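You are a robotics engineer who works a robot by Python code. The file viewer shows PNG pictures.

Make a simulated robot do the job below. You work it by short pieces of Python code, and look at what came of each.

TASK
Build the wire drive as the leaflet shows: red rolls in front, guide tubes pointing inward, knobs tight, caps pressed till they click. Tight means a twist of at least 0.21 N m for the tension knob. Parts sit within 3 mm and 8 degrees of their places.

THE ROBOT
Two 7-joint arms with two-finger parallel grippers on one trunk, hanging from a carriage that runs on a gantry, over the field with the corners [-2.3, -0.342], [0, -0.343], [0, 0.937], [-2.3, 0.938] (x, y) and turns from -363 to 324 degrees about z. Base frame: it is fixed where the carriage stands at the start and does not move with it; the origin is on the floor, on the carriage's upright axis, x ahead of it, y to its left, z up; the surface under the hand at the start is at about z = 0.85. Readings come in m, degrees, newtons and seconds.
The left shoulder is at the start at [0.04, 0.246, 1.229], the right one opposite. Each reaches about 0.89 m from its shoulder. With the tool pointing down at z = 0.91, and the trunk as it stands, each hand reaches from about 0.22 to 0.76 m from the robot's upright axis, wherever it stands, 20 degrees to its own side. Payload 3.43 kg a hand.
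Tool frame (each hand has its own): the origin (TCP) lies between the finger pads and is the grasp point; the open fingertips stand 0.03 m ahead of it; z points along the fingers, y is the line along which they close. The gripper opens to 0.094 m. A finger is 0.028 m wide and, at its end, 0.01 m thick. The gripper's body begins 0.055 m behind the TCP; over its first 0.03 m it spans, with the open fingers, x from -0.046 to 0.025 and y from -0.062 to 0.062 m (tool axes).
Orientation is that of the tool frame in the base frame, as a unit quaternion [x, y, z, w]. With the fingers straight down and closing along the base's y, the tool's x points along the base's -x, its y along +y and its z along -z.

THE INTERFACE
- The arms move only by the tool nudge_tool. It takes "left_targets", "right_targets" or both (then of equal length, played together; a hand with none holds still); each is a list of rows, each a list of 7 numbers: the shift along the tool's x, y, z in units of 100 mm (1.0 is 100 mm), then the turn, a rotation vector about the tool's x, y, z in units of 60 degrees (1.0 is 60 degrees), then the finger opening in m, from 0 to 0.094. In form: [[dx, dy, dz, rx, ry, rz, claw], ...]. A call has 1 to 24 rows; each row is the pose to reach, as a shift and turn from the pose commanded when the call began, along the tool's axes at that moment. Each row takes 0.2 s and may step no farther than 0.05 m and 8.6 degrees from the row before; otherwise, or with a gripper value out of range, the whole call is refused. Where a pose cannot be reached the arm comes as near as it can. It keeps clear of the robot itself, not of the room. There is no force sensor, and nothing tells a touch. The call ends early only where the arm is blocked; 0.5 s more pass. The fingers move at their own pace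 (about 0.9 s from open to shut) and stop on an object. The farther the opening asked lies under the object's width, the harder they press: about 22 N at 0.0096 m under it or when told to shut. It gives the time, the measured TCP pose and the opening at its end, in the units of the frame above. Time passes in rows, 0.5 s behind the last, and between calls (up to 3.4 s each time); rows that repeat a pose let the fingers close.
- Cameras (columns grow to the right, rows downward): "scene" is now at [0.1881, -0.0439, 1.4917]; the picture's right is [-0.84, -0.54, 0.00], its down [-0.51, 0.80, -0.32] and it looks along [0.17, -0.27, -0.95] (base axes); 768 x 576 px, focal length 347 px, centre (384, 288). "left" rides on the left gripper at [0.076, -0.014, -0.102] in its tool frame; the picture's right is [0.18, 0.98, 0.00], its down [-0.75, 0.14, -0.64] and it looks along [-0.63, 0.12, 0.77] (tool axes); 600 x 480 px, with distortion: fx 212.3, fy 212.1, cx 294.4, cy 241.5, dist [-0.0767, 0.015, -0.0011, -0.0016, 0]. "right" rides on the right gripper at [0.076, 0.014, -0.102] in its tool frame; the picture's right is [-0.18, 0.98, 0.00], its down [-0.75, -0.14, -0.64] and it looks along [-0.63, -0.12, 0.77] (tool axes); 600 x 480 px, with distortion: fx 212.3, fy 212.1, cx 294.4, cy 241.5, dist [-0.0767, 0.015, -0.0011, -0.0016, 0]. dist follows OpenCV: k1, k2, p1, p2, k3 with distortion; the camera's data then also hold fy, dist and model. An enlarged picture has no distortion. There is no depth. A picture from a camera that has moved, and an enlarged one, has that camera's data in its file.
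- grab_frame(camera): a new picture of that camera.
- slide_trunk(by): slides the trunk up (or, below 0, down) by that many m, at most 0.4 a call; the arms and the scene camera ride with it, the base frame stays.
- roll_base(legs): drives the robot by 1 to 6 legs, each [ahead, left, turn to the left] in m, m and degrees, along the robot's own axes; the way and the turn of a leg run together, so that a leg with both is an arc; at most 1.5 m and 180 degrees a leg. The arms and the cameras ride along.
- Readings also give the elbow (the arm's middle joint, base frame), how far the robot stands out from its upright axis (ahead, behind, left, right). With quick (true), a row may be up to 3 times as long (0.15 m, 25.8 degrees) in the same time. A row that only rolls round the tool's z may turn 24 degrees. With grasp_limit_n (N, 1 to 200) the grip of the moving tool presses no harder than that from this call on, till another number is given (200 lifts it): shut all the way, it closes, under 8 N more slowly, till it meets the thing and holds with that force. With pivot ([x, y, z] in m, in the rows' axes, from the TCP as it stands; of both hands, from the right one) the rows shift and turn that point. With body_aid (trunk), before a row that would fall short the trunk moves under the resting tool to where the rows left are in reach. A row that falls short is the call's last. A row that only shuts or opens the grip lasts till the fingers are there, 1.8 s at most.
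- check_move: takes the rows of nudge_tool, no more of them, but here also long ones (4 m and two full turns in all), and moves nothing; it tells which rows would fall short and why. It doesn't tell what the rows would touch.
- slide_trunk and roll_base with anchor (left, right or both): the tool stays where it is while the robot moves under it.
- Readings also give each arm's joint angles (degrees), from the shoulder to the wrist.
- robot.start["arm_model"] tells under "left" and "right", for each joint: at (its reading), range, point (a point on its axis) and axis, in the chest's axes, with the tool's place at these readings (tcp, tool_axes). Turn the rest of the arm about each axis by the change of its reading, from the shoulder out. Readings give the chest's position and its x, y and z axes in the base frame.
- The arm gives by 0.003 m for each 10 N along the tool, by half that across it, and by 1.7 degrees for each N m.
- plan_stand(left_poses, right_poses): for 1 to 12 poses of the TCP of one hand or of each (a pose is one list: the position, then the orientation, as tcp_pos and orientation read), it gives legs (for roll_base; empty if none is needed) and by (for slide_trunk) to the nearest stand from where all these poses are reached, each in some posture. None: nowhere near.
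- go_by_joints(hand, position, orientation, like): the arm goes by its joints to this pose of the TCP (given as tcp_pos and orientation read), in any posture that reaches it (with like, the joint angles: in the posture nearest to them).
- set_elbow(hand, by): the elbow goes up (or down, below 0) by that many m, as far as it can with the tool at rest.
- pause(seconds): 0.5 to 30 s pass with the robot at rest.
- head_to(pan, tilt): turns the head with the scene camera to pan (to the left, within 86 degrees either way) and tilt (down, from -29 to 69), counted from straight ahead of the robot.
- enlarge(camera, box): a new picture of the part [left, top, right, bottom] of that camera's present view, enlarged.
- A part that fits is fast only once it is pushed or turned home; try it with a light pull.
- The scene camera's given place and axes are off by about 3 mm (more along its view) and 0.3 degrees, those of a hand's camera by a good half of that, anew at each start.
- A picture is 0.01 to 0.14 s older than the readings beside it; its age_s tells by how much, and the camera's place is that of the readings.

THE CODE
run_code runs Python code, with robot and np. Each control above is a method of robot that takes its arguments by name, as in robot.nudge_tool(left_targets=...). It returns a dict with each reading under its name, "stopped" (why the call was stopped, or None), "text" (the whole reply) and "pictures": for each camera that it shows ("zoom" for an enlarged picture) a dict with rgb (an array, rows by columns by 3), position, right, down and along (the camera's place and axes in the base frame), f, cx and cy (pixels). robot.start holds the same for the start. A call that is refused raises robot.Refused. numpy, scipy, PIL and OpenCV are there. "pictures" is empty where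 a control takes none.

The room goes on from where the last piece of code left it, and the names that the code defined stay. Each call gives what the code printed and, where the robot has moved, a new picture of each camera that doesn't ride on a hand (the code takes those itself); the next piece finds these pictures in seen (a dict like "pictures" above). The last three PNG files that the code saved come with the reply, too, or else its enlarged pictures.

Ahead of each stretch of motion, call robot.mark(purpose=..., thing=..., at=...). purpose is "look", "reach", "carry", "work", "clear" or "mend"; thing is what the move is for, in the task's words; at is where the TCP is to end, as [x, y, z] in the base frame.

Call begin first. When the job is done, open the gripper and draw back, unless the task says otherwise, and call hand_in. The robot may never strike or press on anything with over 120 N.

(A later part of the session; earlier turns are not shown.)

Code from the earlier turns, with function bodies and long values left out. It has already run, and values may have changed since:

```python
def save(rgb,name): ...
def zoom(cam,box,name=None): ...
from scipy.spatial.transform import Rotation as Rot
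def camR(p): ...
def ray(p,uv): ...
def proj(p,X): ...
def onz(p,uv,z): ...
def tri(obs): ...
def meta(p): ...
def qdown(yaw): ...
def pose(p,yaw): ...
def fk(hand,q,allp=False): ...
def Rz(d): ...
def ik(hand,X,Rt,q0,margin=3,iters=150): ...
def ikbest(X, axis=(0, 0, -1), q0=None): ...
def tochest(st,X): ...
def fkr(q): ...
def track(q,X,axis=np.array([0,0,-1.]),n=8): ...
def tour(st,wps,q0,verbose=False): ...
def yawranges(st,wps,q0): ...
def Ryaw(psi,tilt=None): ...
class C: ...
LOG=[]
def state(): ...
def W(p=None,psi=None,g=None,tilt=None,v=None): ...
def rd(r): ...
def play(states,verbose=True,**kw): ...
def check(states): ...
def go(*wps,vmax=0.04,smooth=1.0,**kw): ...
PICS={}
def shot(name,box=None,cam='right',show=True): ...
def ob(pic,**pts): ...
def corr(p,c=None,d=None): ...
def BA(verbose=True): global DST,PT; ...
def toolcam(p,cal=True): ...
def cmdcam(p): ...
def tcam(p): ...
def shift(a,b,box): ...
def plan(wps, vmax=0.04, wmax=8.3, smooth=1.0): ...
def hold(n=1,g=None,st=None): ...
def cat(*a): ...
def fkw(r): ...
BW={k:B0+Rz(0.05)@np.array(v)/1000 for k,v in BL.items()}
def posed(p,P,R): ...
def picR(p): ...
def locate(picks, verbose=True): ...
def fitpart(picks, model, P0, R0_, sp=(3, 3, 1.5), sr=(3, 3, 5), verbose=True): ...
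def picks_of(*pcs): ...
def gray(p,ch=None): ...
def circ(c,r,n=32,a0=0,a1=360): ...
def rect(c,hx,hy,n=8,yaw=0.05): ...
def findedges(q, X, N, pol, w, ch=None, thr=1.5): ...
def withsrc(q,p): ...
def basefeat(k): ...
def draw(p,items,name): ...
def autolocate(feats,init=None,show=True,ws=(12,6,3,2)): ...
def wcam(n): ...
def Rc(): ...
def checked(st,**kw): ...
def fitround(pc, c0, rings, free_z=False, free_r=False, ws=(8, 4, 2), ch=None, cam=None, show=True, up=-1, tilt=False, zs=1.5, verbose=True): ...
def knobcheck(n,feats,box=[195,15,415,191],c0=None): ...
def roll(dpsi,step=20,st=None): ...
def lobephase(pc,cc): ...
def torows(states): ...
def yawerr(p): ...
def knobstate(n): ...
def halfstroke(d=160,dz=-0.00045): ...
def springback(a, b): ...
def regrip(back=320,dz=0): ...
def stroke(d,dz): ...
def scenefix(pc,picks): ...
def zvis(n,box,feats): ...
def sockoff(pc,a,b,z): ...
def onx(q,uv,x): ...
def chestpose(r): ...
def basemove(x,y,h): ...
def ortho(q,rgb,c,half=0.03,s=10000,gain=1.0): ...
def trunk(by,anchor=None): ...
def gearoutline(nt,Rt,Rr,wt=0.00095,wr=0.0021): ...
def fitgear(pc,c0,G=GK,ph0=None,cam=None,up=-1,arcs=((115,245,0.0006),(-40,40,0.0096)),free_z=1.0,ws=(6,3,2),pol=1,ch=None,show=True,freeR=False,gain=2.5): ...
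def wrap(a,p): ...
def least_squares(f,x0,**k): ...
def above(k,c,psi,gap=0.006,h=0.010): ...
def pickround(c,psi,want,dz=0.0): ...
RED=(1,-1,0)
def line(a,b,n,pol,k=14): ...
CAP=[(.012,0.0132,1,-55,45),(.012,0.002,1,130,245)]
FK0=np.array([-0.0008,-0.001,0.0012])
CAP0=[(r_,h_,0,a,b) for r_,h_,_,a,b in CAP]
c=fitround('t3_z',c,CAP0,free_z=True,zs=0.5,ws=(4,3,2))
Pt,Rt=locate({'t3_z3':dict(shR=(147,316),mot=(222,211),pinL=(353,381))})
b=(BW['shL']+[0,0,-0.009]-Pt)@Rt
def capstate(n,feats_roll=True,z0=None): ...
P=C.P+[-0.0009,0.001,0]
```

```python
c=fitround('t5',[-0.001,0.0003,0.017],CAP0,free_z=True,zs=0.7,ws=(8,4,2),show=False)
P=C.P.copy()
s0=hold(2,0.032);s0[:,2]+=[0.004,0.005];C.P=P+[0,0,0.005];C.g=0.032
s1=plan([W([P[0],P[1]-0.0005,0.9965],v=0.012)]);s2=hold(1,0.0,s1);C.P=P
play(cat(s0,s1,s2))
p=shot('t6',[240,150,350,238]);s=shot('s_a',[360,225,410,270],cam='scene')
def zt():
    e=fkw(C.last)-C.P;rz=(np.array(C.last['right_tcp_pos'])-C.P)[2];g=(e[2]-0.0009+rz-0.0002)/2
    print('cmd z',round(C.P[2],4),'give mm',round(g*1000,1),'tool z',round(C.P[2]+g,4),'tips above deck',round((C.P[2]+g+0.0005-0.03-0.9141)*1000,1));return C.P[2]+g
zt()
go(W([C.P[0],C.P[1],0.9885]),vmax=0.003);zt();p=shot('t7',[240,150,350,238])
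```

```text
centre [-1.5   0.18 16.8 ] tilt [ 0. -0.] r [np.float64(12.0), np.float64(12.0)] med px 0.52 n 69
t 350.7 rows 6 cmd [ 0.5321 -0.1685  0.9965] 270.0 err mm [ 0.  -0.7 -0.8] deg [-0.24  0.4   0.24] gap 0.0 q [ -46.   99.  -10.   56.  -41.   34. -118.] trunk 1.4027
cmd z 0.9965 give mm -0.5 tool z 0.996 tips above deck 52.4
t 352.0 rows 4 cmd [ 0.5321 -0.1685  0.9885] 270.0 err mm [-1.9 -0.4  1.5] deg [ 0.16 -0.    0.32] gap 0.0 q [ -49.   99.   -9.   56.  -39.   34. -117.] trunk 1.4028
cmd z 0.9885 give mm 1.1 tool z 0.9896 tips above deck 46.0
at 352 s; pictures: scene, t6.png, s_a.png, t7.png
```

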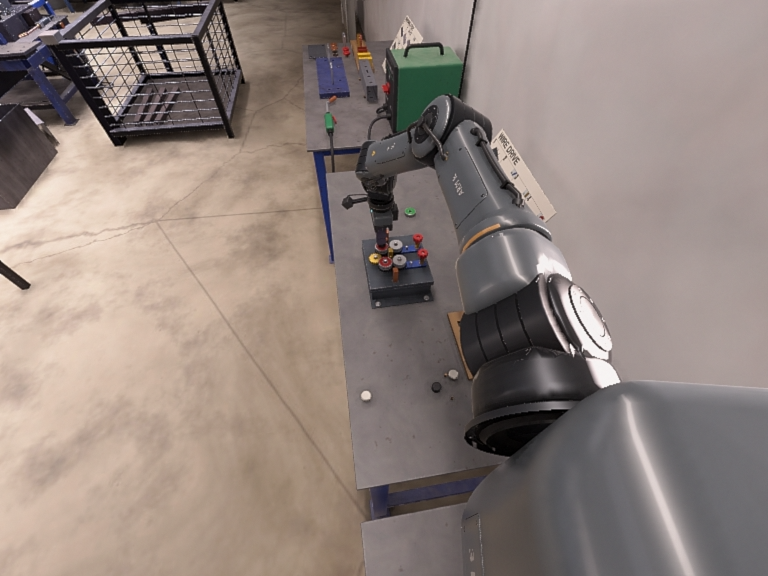

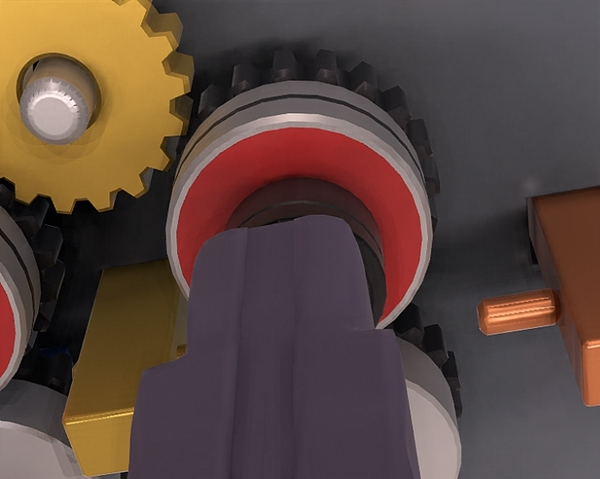

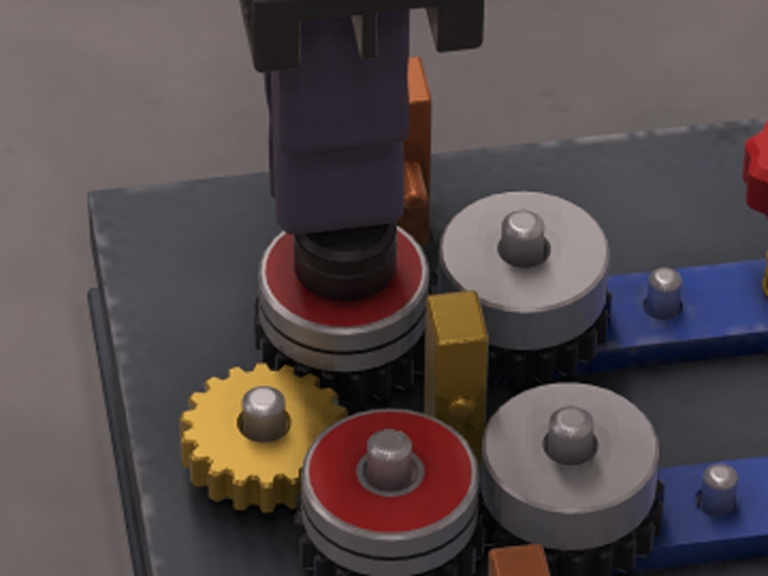

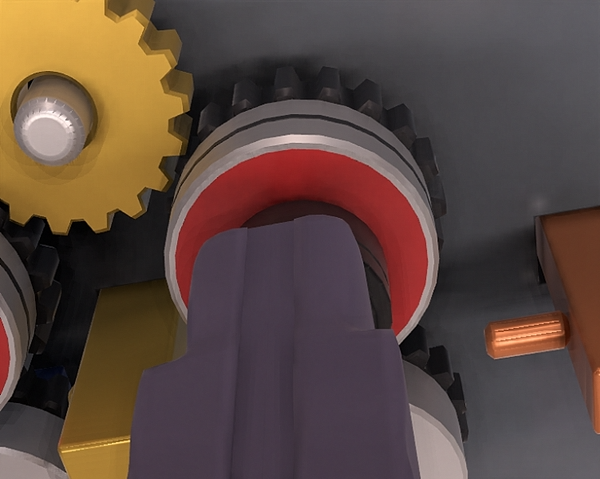

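```python
import inspect
zt()
shot('u0',None)
shot('u1',[240,150,350,238])
shot('u2',[360,225,410,270],cam='scene')
```

```text
cmd z 0.9885 give mm 1.1 tool z 0.9896 tips above deck 46.0
at 352 s; pictures: u0.png, u1.png, u2.png
```

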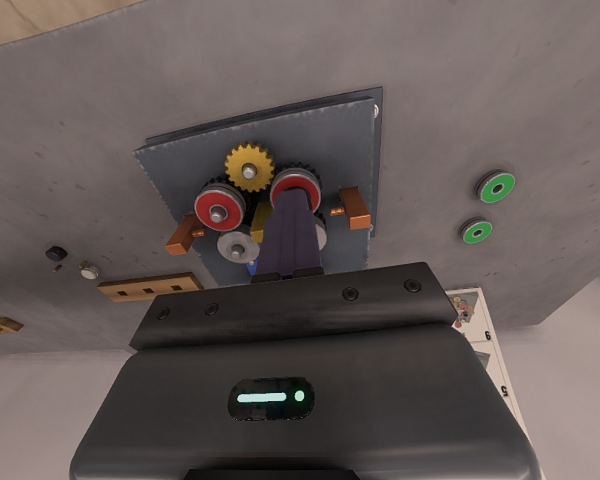

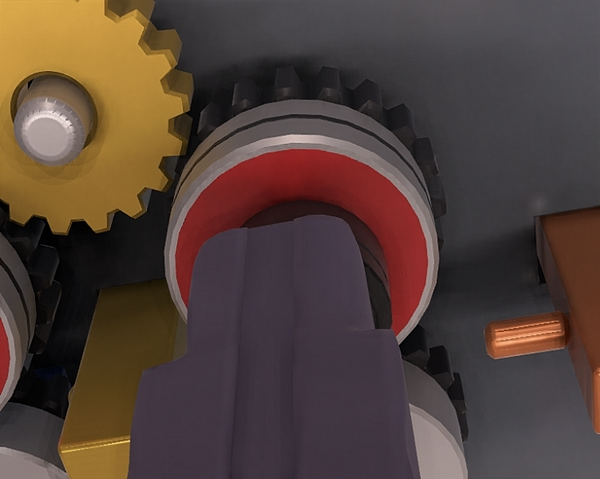

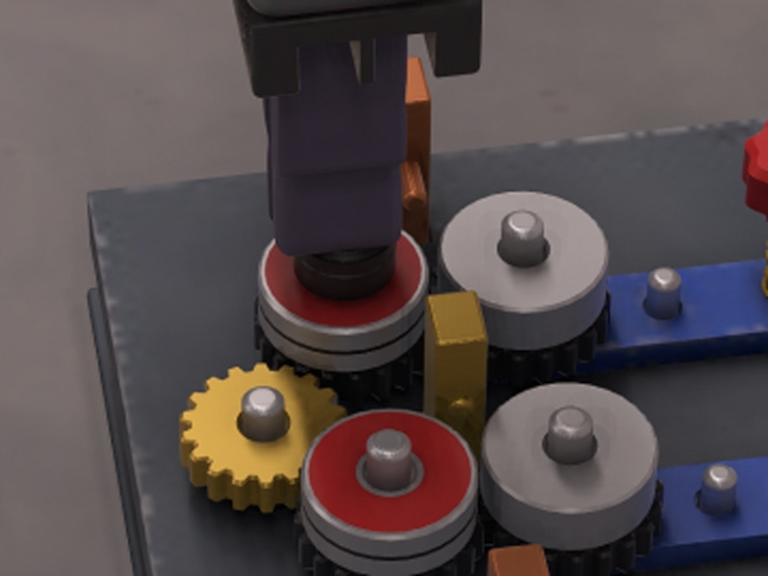

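```python
robot.mark(purpose='work',thing='black cap on the left front shaft',at=[0.5321,-0.1685,0.988])
checked(plan([W([0.5321,-0.1685,0.979])],vmax=0.003))
zt()
shot('u3',[240,150,350,238])
shot('u4',[360,225,410,270],cam='scene')
```

```text
t 353.3 rows 5 cmd [ 0.5321 -0.1685  0.979 ] 270.0 err mm [ 0.5 -0.2 11.2] deg [-0.32  0.65  0.32] gap 0.0 q [ -53.  100.   -7.   56.  -37.   36. -116.] trunk 1.402
cmd z 0.979 give mm 10.3 tool z 0.9893 tips above deck 45.7
at 353 s; pictures: scene, u3.png, u4.png
```

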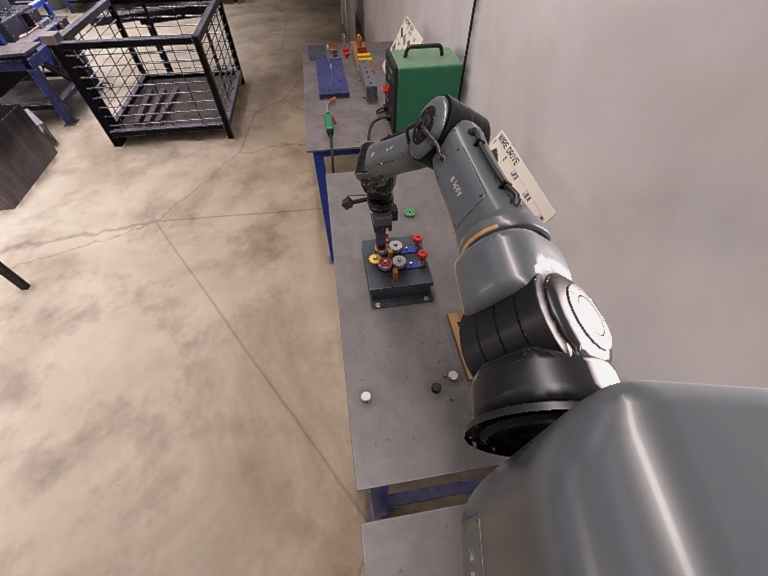

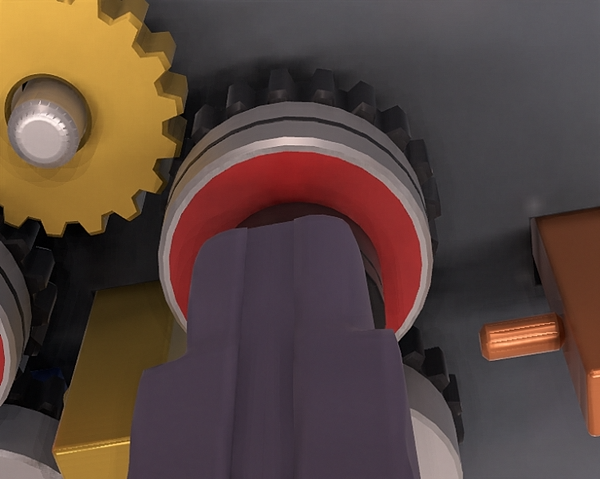

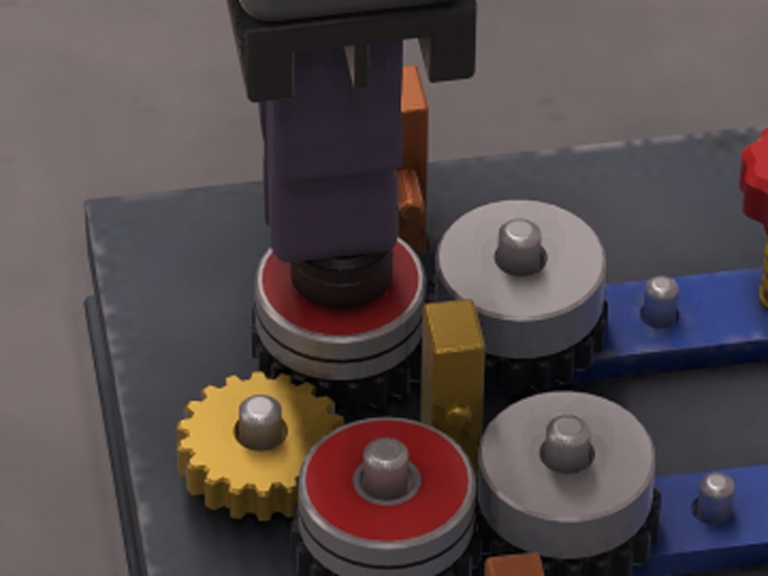

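```python
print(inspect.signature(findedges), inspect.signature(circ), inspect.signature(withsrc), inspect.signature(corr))
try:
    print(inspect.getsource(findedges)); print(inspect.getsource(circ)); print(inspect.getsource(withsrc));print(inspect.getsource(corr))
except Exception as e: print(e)
p=shot('u5',[370,238,400,268],cam='scene',show=False)
print({k:v for k,v in p.items() if k not in('rgb',)})
save(np.clip((p['rgb']/255.)**0.6*255,0,255),'u5.png')
```

```text
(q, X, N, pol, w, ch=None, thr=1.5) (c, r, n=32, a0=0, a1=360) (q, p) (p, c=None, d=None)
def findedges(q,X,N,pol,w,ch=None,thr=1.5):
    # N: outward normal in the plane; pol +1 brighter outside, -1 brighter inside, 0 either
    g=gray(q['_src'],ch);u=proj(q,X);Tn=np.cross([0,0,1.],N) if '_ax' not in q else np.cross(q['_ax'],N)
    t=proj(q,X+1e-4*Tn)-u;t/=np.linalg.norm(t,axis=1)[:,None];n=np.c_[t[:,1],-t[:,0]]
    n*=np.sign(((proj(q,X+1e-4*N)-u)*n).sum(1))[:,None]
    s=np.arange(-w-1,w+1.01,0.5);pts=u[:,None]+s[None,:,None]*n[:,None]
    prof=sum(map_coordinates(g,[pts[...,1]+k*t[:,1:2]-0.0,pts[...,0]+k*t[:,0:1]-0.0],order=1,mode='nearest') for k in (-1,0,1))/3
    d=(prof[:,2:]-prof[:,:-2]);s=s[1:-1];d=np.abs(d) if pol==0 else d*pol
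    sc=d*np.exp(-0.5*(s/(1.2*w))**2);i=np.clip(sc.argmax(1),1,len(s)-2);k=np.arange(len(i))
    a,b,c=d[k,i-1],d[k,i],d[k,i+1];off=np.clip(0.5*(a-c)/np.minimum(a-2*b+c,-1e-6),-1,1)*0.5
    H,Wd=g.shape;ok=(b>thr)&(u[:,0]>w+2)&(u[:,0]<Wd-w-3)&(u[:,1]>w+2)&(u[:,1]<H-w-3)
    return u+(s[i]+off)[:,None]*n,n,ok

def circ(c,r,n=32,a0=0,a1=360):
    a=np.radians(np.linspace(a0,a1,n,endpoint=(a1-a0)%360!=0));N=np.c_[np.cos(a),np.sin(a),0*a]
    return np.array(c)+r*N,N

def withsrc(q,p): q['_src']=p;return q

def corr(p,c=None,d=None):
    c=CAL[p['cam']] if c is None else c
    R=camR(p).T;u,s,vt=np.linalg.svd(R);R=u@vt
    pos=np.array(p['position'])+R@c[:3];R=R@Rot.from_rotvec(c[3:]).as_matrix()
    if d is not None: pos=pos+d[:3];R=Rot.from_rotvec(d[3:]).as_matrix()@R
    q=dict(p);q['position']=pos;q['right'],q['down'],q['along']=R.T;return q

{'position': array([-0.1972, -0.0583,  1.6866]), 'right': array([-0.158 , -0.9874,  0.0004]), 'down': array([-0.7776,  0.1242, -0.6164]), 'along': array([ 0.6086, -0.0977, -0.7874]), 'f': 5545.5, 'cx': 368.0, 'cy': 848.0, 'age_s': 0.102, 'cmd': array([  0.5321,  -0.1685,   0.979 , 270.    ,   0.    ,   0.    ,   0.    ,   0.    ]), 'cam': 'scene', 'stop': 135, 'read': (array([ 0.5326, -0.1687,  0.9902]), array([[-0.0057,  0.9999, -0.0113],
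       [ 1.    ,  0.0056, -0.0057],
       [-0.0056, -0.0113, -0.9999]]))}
at 353 s; pictures: u5.png
```

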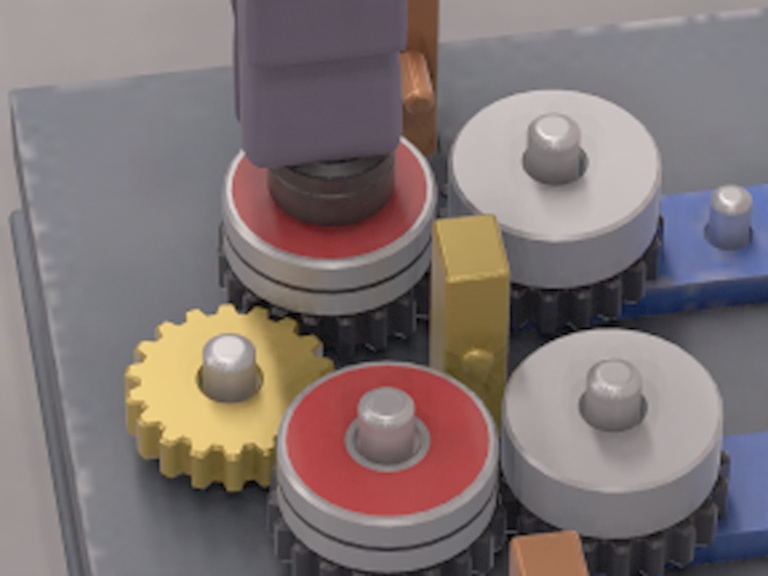

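```python
for k,p in list(PICS.items())[-24:]:
    print(k,p['cam'],p['stop'],np.round(p['cmd'],4)[[0,1,2,7]],round(p['f']),p['rgb'].shape)
for l in LOG[-12:]:
    print(l[0],np.round(l[1][[0,1,2,7]],4),np.round((l[2]-l[1][:3])*1000,1),l[4])
print(CAP,CAP0,RED)
p=shot('u6',[425,365,465,400],cam='scene',show=False)
save(np.clip((p['rgb']/255.)**0.6*255,0,255),'u6.png')
```

```text
r3_z right 124 [ 0.4696 -0.2147  0.9925  0.    ] 1132 (479, 600, 3)
r3_z3 right 124 [ 0.4696 -0.2147  0.9925  0.    ] 479 (479, 600, 3)
r4_z right 125 [ 0.4696 -0.2147  0.9635  0.    ] 885 (479, 600, 3)
r4_z3 right 125 [ 0.4696 -0.2147  0.9635  0.    ] 408 (479, 600, 3)
r5_full right 126 [ 0.4696 -0.2147  1.0105  0.045 ] 212 (480, 600, 3)
s_caps scene 126 [ 0.4696 -0.2147  1.0105  0.045 ] 2465 (576, 768, 3)
t0_full right 127 [ 0.1613 -0.2134  1.0105  0.045 ] 212 (480, 600, 3)
t0_z1 right 127 [ 0.1613 -0.2134  1.0105  0.045 ] 1528 (479, 600, 3)
t0_z2 right 127 [ 0.1613 -0.2134  1.0105  0.045 ] 1558 (479, 600, 3)
t0_s scene 127 [ 0.1613 -0.2134  1.0105  0.045 ] 2080 (576, 768, 3)
t1_z right 128 [ 0.1492 -0.1545  0.902   0.04  ] 1385 (479, 600, 3)
t2_z right 129 [ 0.1505 -0.1543  0.8869  0.    ] 1388 (479, 600, 3)
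t3_z right 130 [ 0.533  -0.169   0.9936  0.    ] 1388 (479, 600, 3)
t3_z3 right 130 [ 0.533  -0.169   0.9936  0.    ] 501 (479, 600, 3)
t4 right 131 [ 0.5321 -0.168   0.9796  0.    ] 1132 (479, 600, 3)
t5 right 132 [ 0.5321 -0.168   0.9736  0.    ] 1132 (479, 600, 3)
t6 right 133 [ 0.5321 -0.1685  0.9965  0.    ] 1132 (479, 600, 3)
t7 right 134 [ 0.5321 -0.1685  0.9885  0.    ] 1132 (479, 600, 3)
u0 right 134 [ 0.5321 -0.1685  0.9885  0.    ] 212 (480, 600, 3)
u1 right 134 [ 0.5321 -0.1685  0.9885  0.    ] 1132 (479, 600, 3)
u2 scene 134 [ 0.5321 -0.1685  0.9885  0.    ] 4436 (576, 768, 3)
u3 right 135 [ 0.5321 -0.1685  0.979   0.    ] 1132 (479, 600, 3)
u4 scene 135 [ 0.5321 -0.1685  0.979   0.    ] 4436 (576, 768, 3)
u5 scene 135 [ 0.5321 -0.1685  0.979   0.    ] 5546 (576, 768, 3)
331.9 [ 0.4696 -0.2147  0.9925  0.    ] [-1.3 -2.3  1.4] 0.0395
333.8 [ 0.4696 -0.2147  0.9635  0.    ] [-0.7 -0.8  1.7] 0.0395
335.7 [ 0.4696 -0.2147  1.0105  0.045 ] [ 0.9 -1.7  2.1] 0.0452
Traceback (most recent call last):
  File "code150", line 5, in <module>
    print(l[0],np.round(l[1][[0,1,2,7]],4),np.round((l[2]-l[1][:3])*1000,1),l[4])
          ~^^^
TypeError: 'NoneType' object is not subscriptable
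at 353 s; pictures: none, as the robot has not moved
```

```python
for l in LOG[-10:]:
    if l is not None: print(l[0],np.round(l[1][[0,1,2,7]],4),np.round((l[2]-l[1][:3])*1000,1),l[4])
print(CAP,CAP0,RED)
p=shot('u6',[425,365,465,400],cam='scene',show=False)
save(np.clip((p['rgb']/255.)**0.6*255,0,255),'u6.png')
g=lambda n:np.clip((PICS[n]['rgb']/255.)**0.6*255,0,255)
save(np.vstack([np.hstack([g('t4'),g('t5')]),np.hstack([g('t6'),g('u3')])]),'cmp.png')
save(np.hstack([g('t1_z'),g('t2_z')]),'cmp2.png')
```

```text
335.7 [ 0.4696 -0.2147  1.0105  0.045 ] [ 0.9 -1.7  2.1] 0.0452
340.0 [ 0.1492 -0.1545  0.902   0.04  ] [-1.9 -1.7  0.8] 0.0402
341.7 [ 0.1505 -0.1543  0.8869  0.    ] [-1.  -1.4  1.4] 0.0231
345.7 [ 0.533  -0.169   0.9936  0.    ] [-0.5 -1.4 -0.5] 0.0231
347.3 [ 0.5321 -0.168   0.9796  0.    ] [ 0.1 -0.5  2.8] 0.0231
348.4 [ 0.5321 -0.168   0.9736  0.    ] [1.  0.1 4.7] 0.0232
350.7 [ 0.5321 -0.1685  0.9965  0.    ] [ 0.  -0.7 -0.8] 0.0
352.0 [ 0.5321 -0.1685  0.9885  0.    ] [-1.9 -0.4  1.5] 0.0
353.3 [ 0.5321 -0.1685  0.979   0.    ] [ 0.5 -0.2 11.2] 0.0
[(0.012, 0.0132, 1, -55, 45), (0.012, 0.002, 1, 130, 245)] [(0.012, 0.0132, 0, -55, 45), (0.012, 0.002, 0, 130, 245)] (1, -1, 0)
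at 353 s; pictures: u6.png, cmp.png, cmp2.png
```

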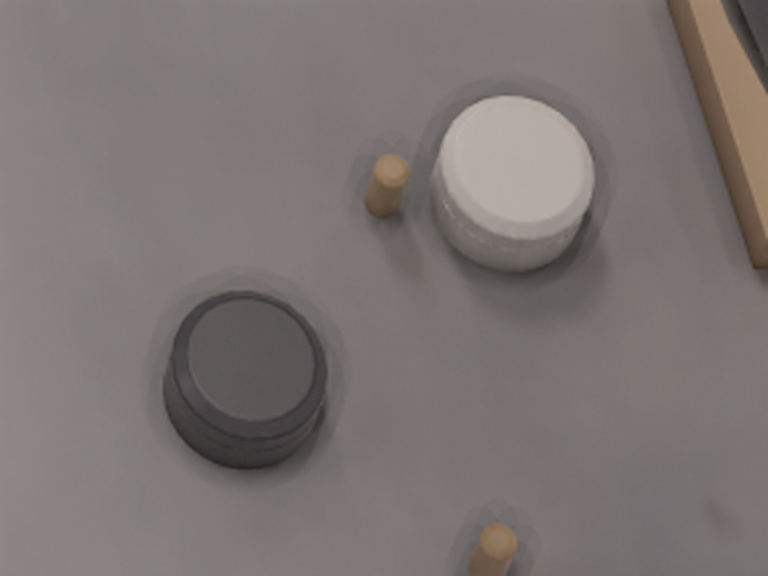

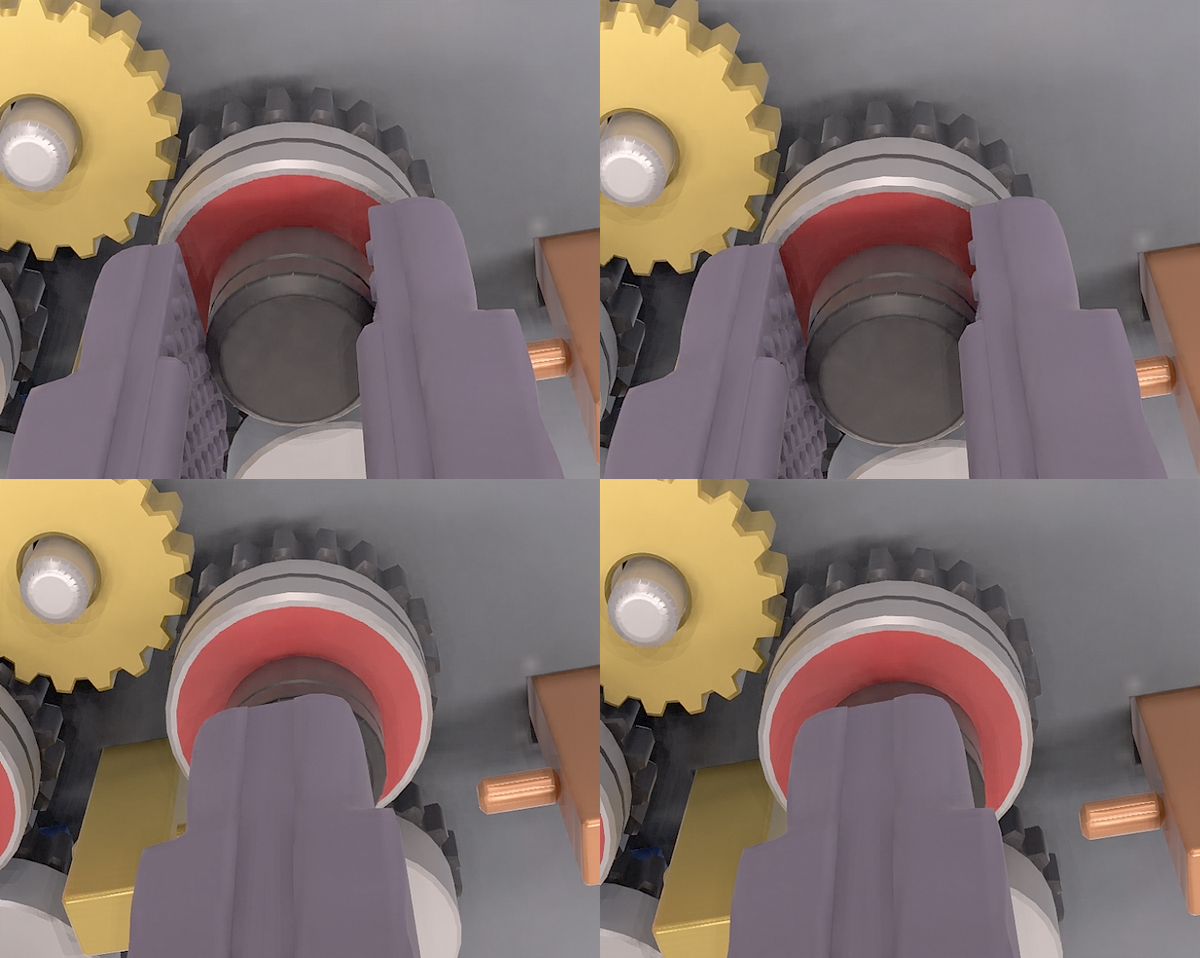

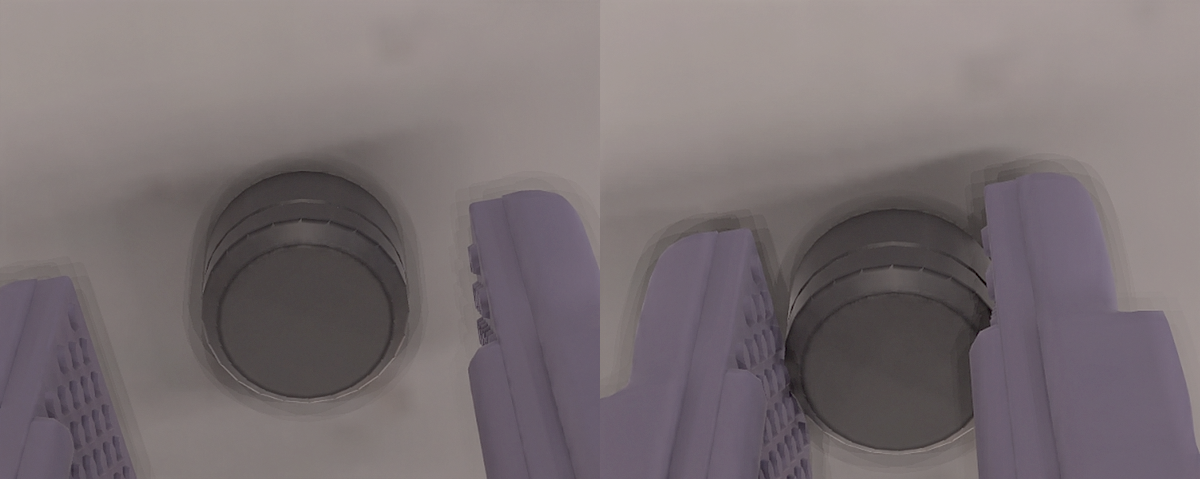

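```python
checked(plan([W([0.5321,-0.1685,0.9725])],vmax=0.003))
zt()
shot('u7',[240,150,350,238],show=False)
shot('u8',[370,238,400,268],cam='scene',show=False)
save(g('u7'),'u7.png');save(g('u8'),'u8.png')
```

```text
t 354.7 rows 4 cmd [ 0.5321 -0.1685  0.9725] 270.0 err mm [-2.   2.9 18.1] deg [-0.81  1.62  0.  ] gap 0.0143 q [ -55.  101.   -7.   55.  -37.   38. -114.] trunk 1.4009
STOPPED stopped in row 4 (right hand): the arm was blocked; the commanded pose is now the measured one time: 354.7
left_tcp_pos: [-0.5486, 0.4113, 1.4176]
left_orientation: [-0.621, 0.784, 0.001, 0.0]
left_finger_gap: 0.0939
left_joint angles: [138.9, -7.2, 127.6, 70.7, 83.9, 54.5, -139.6]
left_elbow: [-0.4678, 0.1197, 1.6449]
right_tcp_pos: [0.5301, -0.1656, 0.9906]
right_orientation: [0.707, 0.707, -0.015, -0.005]
right_finger_gap: 0.0143
right_joint angles: [-54.9, 101.1, -6.7, 55.2, -36.9, 37.5, -114.4]
right_elbow: [0.2792, -0.2285, 1.4084]
right joints allow a turn about the tool's z of: [290.0, -100.0]
trunk travel left (down, up): [-0.555, 0.226]
robot x, y, heading: [-0.3092, -0.1993, 76.7]
stands out: [0.595, 0.094, 0.48, 0.863]
chest position: [-0.3084, -0.2014, 1.4009]
chest axes: [[0.2279, 0.9737, 0.0003], [-0.9737, 0.2279, 0.0006], [0.0005, -0.0004, 1.0]]
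head pan, tilt: [-85.9, 52.0]
stopped in row 4 (right hand): the arm was blocked; the commanded pose is now the measured one
Traceback (most recent call last):
  File "code152", line 2, in <module>
    checked(plan([W([0.5321,-0.1685,0.9725])],vmax=0.003))
    ~~~~~~~^^^^^^^^^^^^^^^^^^^^^^^^^^^^^^^^^^^^^^^^^^^^^^^
  File "code38", line 5, in checked
    return play(st,**kw)
  File "code17", line 49, in play
    print('STOPPED',r['stopped'],r['text']);raise RuntimeError('stopped')
                                            ^^^^^^^^^^^^^^^^^^^^^^^^^^^^^
RuntimeError: stopped
at 355 s; pictures: scene
```

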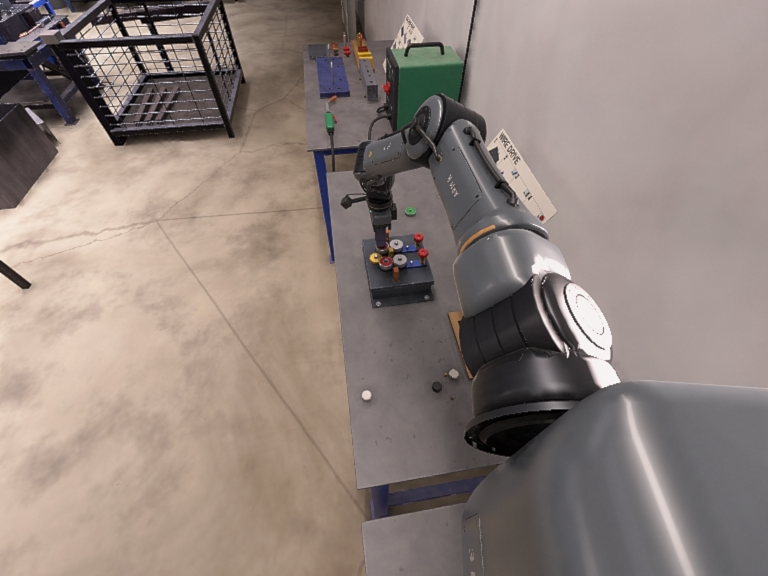

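```python
shot('u7',[240,150,350,238],show=False)
shot('u8',[370,238,400,268],cam='scene',show=False)
r=robot.grab_frame(camera='right')
print(r['text'])
save(g('u7'),'u7.png');save(g('u8'),'u8.png');save(r['pictures']['right']['rgb'],'u9.png')
```

```text
taken
at 355 s; pictures: u7.png, u8.png, u9.png
```

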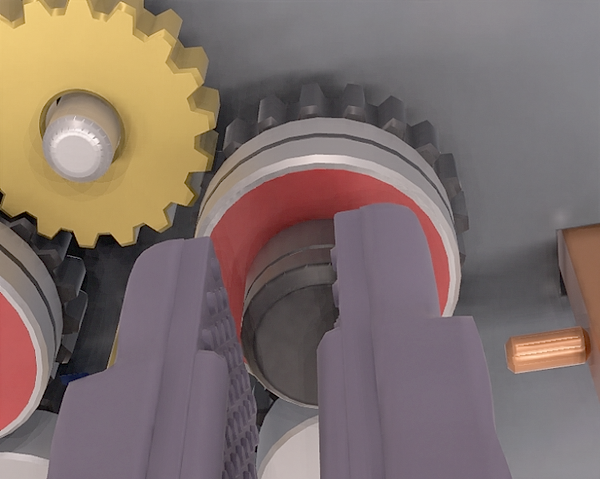

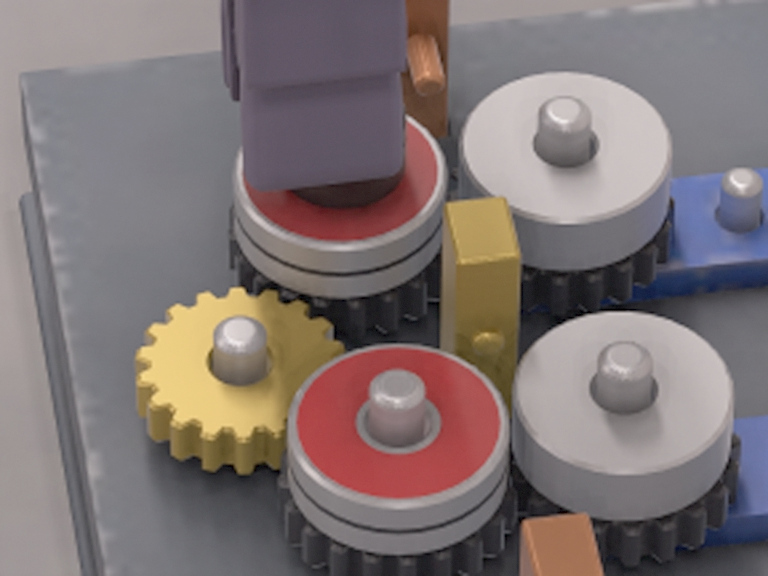

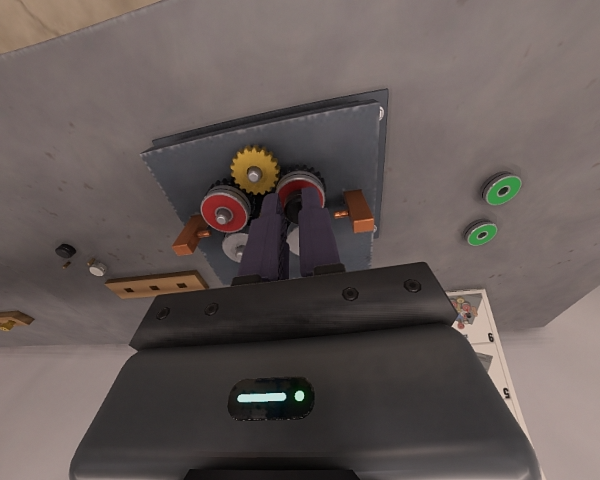

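```python
import types
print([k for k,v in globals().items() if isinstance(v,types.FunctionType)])
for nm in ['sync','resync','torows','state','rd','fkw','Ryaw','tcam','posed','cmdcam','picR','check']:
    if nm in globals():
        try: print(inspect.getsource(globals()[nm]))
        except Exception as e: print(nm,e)
print('fk',fkw(C.last),'FK0',FK0)
for n in ['u3','u7','u1']:
    p=PICS[n];print(n,p['position'],p['right'],p['along'])
```

```text
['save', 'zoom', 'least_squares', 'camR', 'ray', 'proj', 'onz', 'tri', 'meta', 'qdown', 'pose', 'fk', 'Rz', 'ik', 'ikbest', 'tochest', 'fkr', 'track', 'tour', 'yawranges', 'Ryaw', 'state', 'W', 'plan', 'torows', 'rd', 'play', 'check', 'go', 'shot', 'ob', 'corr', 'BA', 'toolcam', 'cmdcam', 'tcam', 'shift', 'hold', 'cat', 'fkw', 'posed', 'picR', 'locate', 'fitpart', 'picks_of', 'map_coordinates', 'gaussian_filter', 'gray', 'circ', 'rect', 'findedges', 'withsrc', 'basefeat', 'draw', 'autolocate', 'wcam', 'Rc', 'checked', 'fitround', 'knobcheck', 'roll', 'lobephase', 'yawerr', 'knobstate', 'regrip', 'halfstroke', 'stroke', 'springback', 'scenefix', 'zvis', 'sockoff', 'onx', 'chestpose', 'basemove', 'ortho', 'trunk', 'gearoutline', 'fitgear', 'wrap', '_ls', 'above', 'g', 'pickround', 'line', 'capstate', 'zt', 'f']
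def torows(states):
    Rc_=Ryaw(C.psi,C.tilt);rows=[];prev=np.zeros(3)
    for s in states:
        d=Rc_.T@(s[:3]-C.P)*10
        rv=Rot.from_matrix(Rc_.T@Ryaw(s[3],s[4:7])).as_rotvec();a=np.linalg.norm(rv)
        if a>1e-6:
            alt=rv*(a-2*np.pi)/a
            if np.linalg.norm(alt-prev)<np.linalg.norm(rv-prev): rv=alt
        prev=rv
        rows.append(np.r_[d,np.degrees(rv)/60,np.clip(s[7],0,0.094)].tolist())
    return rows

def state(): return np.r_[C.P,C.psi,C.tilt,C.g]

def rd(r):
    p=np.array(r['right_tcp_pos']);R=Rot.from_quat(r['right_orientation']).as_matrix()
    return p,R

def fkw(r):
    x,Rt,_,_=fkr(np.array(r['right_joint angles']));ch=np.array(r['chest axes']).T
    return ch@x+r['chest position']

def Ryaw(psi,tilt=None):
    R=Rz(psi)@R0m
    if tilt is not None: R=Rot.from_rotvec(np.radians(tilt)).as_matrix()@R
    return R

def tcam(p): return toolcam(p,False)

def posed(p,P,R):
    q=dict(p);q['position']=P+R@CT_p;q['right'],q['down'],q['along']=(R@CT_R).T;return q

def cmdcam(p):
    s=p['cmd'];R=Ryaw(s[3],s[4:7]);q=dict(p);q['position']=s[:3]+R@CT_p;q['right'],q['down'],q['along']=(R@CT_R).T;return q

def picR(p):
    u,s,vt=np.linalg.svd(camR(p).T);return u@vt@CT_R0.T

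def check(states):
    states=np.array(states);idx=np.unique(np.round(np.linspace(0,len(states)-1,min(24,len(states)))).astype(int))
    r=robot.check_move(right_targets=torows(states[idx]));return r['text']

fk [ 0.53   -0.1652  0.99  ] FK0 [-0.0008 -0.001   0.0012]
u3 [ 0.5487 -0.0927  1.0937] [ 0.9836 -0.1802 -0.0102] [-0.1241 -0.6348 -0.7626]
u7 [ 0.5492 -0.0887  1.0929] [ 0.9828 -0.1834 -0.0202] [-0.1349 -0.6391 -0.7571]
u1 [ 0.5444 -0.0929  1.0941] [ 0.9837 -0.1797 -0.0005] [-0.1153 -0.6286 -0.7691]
at 355 s; pictures: none, as the robot has not moved
```

```python
p,R=rd(C.last)
C.P=0.5*(p-np.array([-0.0005,-0.001,0.0002]))+0.5*(fkw(C.last)-FK0)
e=np.degrees(Rot.from_matrix(R@Ryaw(270).T).as_rotvec());print(C.P,e)
x,Rt,_,_=fkr(np.array(C.last['right_joint angles']));ch=np.array(C.last['chest axes']).T
print('fk rot',np.degrees(Rot.from_matrix(ch@Rt@Ryaw(270).T).as_rotvec()))
C.psi=270.;C.tilt=np.array([e[0],e[1],0.])
robot.mark(purpose='work',thing='black cap on the left front shaft (light pull)',at=[0.5321,-0.168,0.981])
st=plan([W(C.P+[0.0005,-0.001,0.003],270,0.04,v=0.004),W([0.5321,-0.168,0.9925],270,tilt=[0,0,0],v=0.003),W([0.5321,-0.168,0.981],v=0.006)])
print(np.round(st,4))
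checked(st)
x,Rt,_,_=fkr(np.array(C.last['right_joint angles']));ch=np.array(C.last['chest axes']).T
print('fk rot',np.degrees(Rot.from_matrix(ch@Rt@Ryaw(270).T).as_rotvec()),'fk-cmd',fkw(C.last)-C.P)
shot('v1',[240,150,350,238],show=False);shot('v1s',[370,238,400,268],cam='scene',show=False)
c=fitround('v1',[0,0,0.021],CAP0,free_z=True,zs=1.5,ws=(14,8,4,2))
save(g('v1'),'v1.png');save(g('v1s'),'v1s.png')
```

```text
[ 0.5307 -0.1644  0.9896] [-0.8103  1.6207  0.    ]
fk rot [-0.7123  1.6506 -0.006 ]
[[  0.531   -0.165    0.9913 270.      -0.7998   1.5995   0.       0.04  ]
 [  0.5317  -0.167    0.9925 270.      -0.3228   0.6456   0.       0.04  ]
 [  0.5321  -0.168    0.9892 270.       0.       0.       0.       0.04  ]
 [  0.5321  -0.168    0.9837 270.       0.       0.       0.       0.04  ]
 [  0.5321  -0.168    0.981  270.       0.       0.       0.       0.04  ]]
t 356.2 rows 5 cmd [ 0.5321 -0.168   0.981 ] 270.0 err mm [ 0.9 -3.2 -1.2] deg [0.08 0.08 0.  ] gap 0.04 q [ -56.  100.   -6.   56.  -34.   35. -114.] trunk 1.4011
fk rot [0.1344 0.1103 0.0532] fk-cmd [ 0.0002 -0.0026 -0.0021]
centre [ 1.35  0.2  17.58] tilt [-0. -0.] r [np.float64(12.0), np.float64(12.0)] med px 0.4 n 82
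at 356 s; pictures: scene, o_v1.png, v1.png, v1s.png
```

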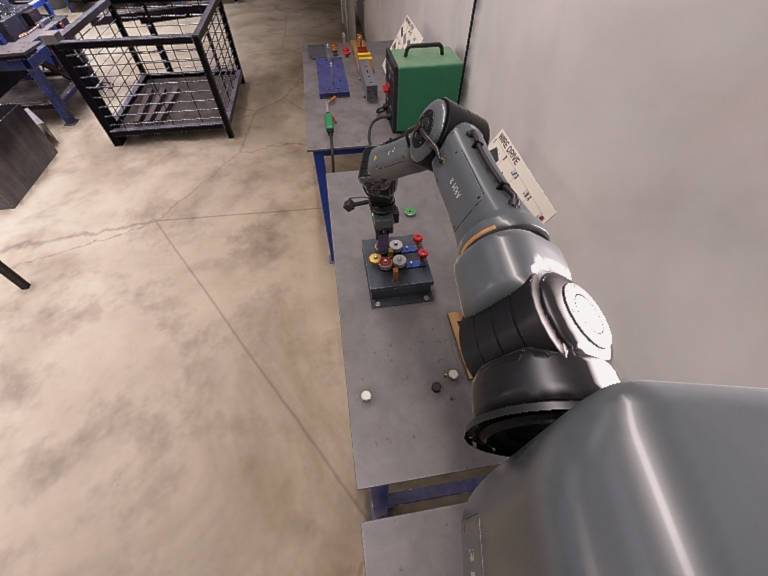

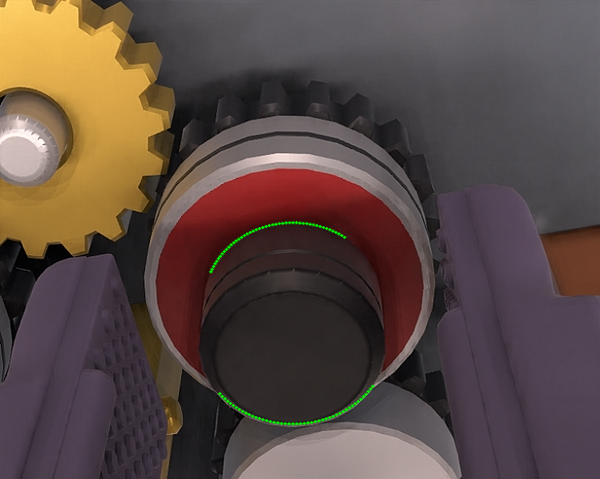

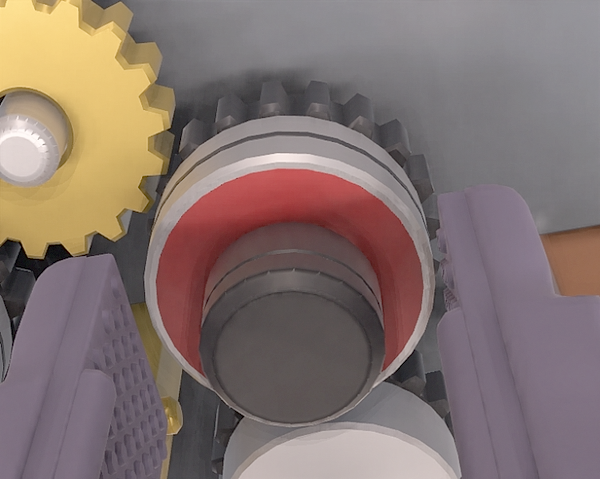

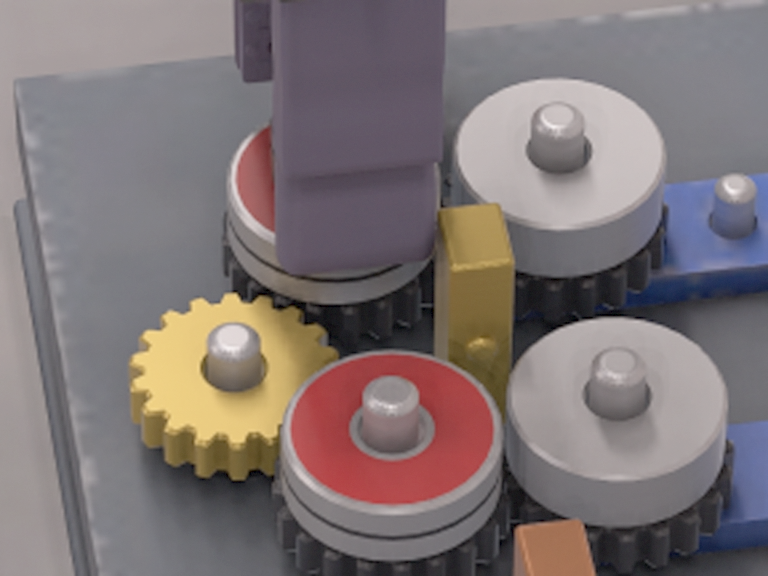

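```python
C.P=C.P+np.array([0.001,-0.0018,-0.002])
def capgap(n,red=True,c0=None,pol=0,ws=(6,3,2),show=True):
    # cap and roll fitted in the tool frame, on a common axis: height of the cap's lower edge above the roll's face
    cc=fitround(n,c if c0 is None else c0,[(.012,0.0132,pol,-55,40),(.012,0.002,pol,140,235)],free_z=True,zs=1.5,ws=ws,show=False,verbose=False)
    p=PICS[n];q=withsrc(tcam(p),p)
    z=0.0163
    for w in (12,6,3,2):
        X,N=circ(cc+[0,0,z],.0182,48,-60,30);e,nn,ok=findedges(q,X,N,-1,w,RED)
        o=least_squares(lambda t:(((proj(q,X+[0,0,t[0]/1000])-e)*nn).sum(1))[ok],[0.],loss='cauchy',f_scale=max(1,w/3));z+=o.x[0]/1000
    if show: draw(p,[(proj(q,circ(cc+[0,0,z],.0182,48,-60,30)[0]),(0,255,0)),(proj(q,circ(cc+[0,0,0.0132],.012,48,-55,40)[0]),(0,255,0)),(proj(q,circ(cc+[0,0,0.002],.012,48,140,235)[0]),(0,255,0))],'o_'+n)
    print(n,'cap in tool',np.round(cc*1000,1),'cap top above roll face',round(z*1000,2));return cc,z
capgap('v1',show=False)
tgt=C.P+Rc()@np.array([c[0],c[1],0])
st=plan([W(tgt,270,0.0185)],vmax=0.005)
checked(cat(st,hold(2,0.0185,st)))
shot('v2',[240,150,350,238],show=False);c,_=capgap('v2',c0=[0,0,c[2]],show=False)
checked(plan([W(C.P+[0,0,0.0035])],vmax=0.0015));zt()
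shot('v3',[240,150,350,238],show=False);capgap('v3',c0=c+[0,0,0.001],ws=(10,5,2))
save(np.hstack([g('v2'),g('v3')]),'cmp.png')
```

```text
v1 cap in tool [ 1.3  0.2 17.7] cap top above roll face 16.2
t 357.6 rows 4 cmd [ 0.5333 -0.1684  0.979 ] 270.0 err mm [-0.6 -2.9  0.9] deg [0.   0.16 0.  ] gap 0.0232 q [ -56.  100.   -6.   56.  -34.   36. -114.] trunk 1.4011
v2 cap in tool [ 1.9  0.4 16.3] cap top above roll face 15.97
t 358.7 rows 4 cmd [ 0.5333 -0.1684  0.9825] 270.0 err mm [-1.3 -3.2  0.1] deg [0.08 0.08 0.  ] gap 0.0232 q [ -54.  100.   -7.   56.  -36.   35. -115.] trunk 1.4012
cmd z 0.9825 give mm -0.5 tool z 0.982 tips above deck 38.4
v3 cap in tool [ 1.2  0.3 18. ] cap top above roll face 17.78
at 359 s; pictures: scene, o_v3.png, cmp.png
```

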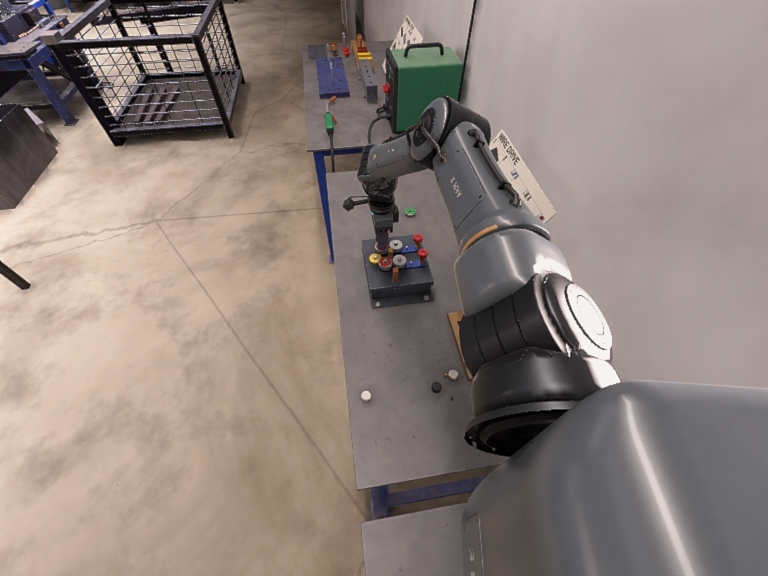

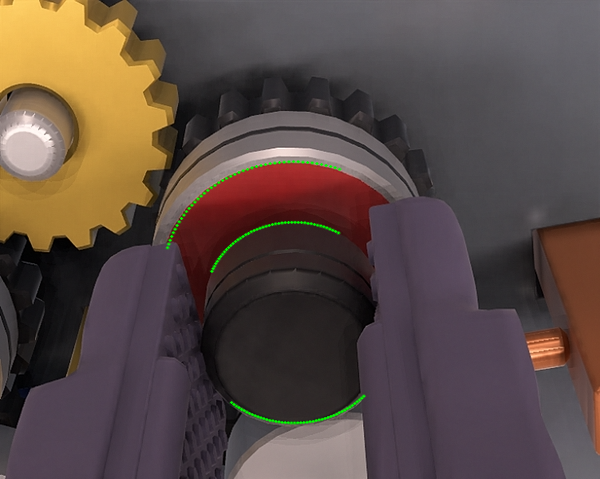

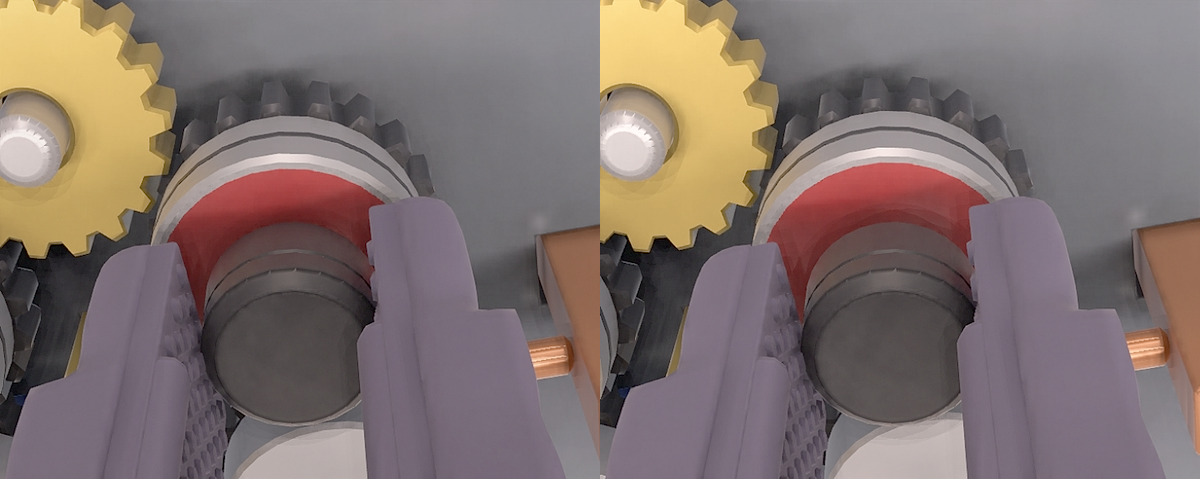

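```python
import os,glob
print([ (k,p['cam'],round(p['f'])) for k,p in list(PICS.items())[:60]])
print(os.getcwd(),sorted(glob.glob('*.png'),key=os.path.getmtime)[:80])
shot('lf',[480,120,570,230],cam='scene')
```

```text
[('a1_full', 'right', 212), ('a1_z', 'right', 588), ('a1_z2', 'right', 862), ('a1_z3', 'right', 569), ('a1_z4', 'right', 434), ('Z1', 'scene', 986), ('zD', 'scene', 2080), ('zE', 'scene', 2080), ('zF', 'scene', 2080), ('zG', 'scene', 2080), ('zH', 'scene', 2080), ('zI', 'scene', 2080), ('zJ', 'scene', 2080), ('zK', 'scene', 2080), ('zM', 'scene', 2080), ('zN', 'scene', 2080), ('zO', 'scene', 2080), ('zR1', 'right', 923), ('zR2', 'right', 511), ('zL1', 'left', 650), ('a1_f1', 'right', 1563), ('a1_f2', 'right', 1543), ('a1_s', 'scene', 2080), ('a2_z', 'right', 678), ('a2_zb', 'right', 678), ('a3_z', 'right', 678), ('a4_full', 'right', 212), ('a4_z', 'right', 678), ('a4_z2', 'right', 690), ('a4_z3', 'right', 766), ('a4_z4', 'right', 1035), ('a5_z2', 'right', 484), ('a5_z4', 'right', 953), ('a6_z2', 'right', 446), ('a6_z4', 'right', 953), ('a7_z', 'right', 610), ('b1_z', 'right', 674), ('s_a', 'scene', 4436), ('s_b', 'scene', 1901), ('b2_z', 'right', 594), ('b3_full', 'right', 212), ('b3_z', 'right', 594), ('b3_z2', 'right', 473), ('b4_z2', 'right', 472), ('b4_z', 'right', 594), ('b5_z', 'right', 571), ('c1_z', 'right', 1033), ('c2_z', 'right', 1033), ('c3_full', 'right', 212), ('c3_z', 'right', 1033), ('c3_z2', 'right', 475), ('c4_z', 'right', 1033), ('d1_z', 'right', 1033), ('d3_z', 'right', 1033), ('d3_z2', 'right', 438), ('d4_z', 'right', 1033), ('e1_z', 'right', 883), ('e2_z', 'right', 883), ('e3_full', 'right', 212), ('e3_z', 'right', 883)]
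/workdir/runs/start0 ['r0.png', 'l0.png', 'z1.png', 'c.png', 'a.png', 'b.png', 'a1_full.png', 'a1_z.png', 'a1_z2.png', 'a1_z3.png', 'a1_z4.png', 'a1_f1.png', 'a1_f2.png', 'a1_s.png', 'a2_z.png', 'a3_z.png', 'a4_full.png', 'a4_z.png', 'a4_z2.png', 'a4_z3.png', 'a4_z4.png', 'a5_z2.png', 'a5_z4.png', 'o_a5_z2.png', 'o_a5_z4.png', 'a6_z4.png', 'a7_z.png', 'b1_z.png', 'b2_z.png', 'b3_full.png', 'b3_z.png', 'o_b3_z2.png', 'o_b3_z.png', 'b4_z.png', 'b5_z.png', 'c1_z.png', 'o_c1_z.png', 'c2_z.png', 'c3_full.png', 'c3_z.png', 'o_c3_z2.png', 'o_c3_z.png', 'c4_z.png', 'd1_z.png', 'o_d1_z.png', 'o_d3_z2.png', 'o_d3_z.png', 'd4_z.png', 'e1_z.png', 'o_e1_z.png', 'e3_full.png', 'o_e3_z2.png', 'o_e3_z.png', 'e4_z.png', 'e5_z.png', 'e6_full.png', 'e6_z.png', 'leaf_top.png', 'e7_z.png', 'e7_z3.png', 'o_e7_z2.png', 'e8_z.png', 'e9_z.png', 'e10_z.png', 's_k.png', 'e_last.png', 'o_f1_z.png', 'o_f3_z.png', 'o_f3_z2.png', 'f4_z.png', 'f5_z.png', 'f_last.png', 'rack.png', 'g1_z.png', 'g1_z2.png', 's_b.png', 'g3_full.png', 'g3_z.png', 'g3_z3.png', 'o_zD.png']
at 359 s; pictures: lf.png
```

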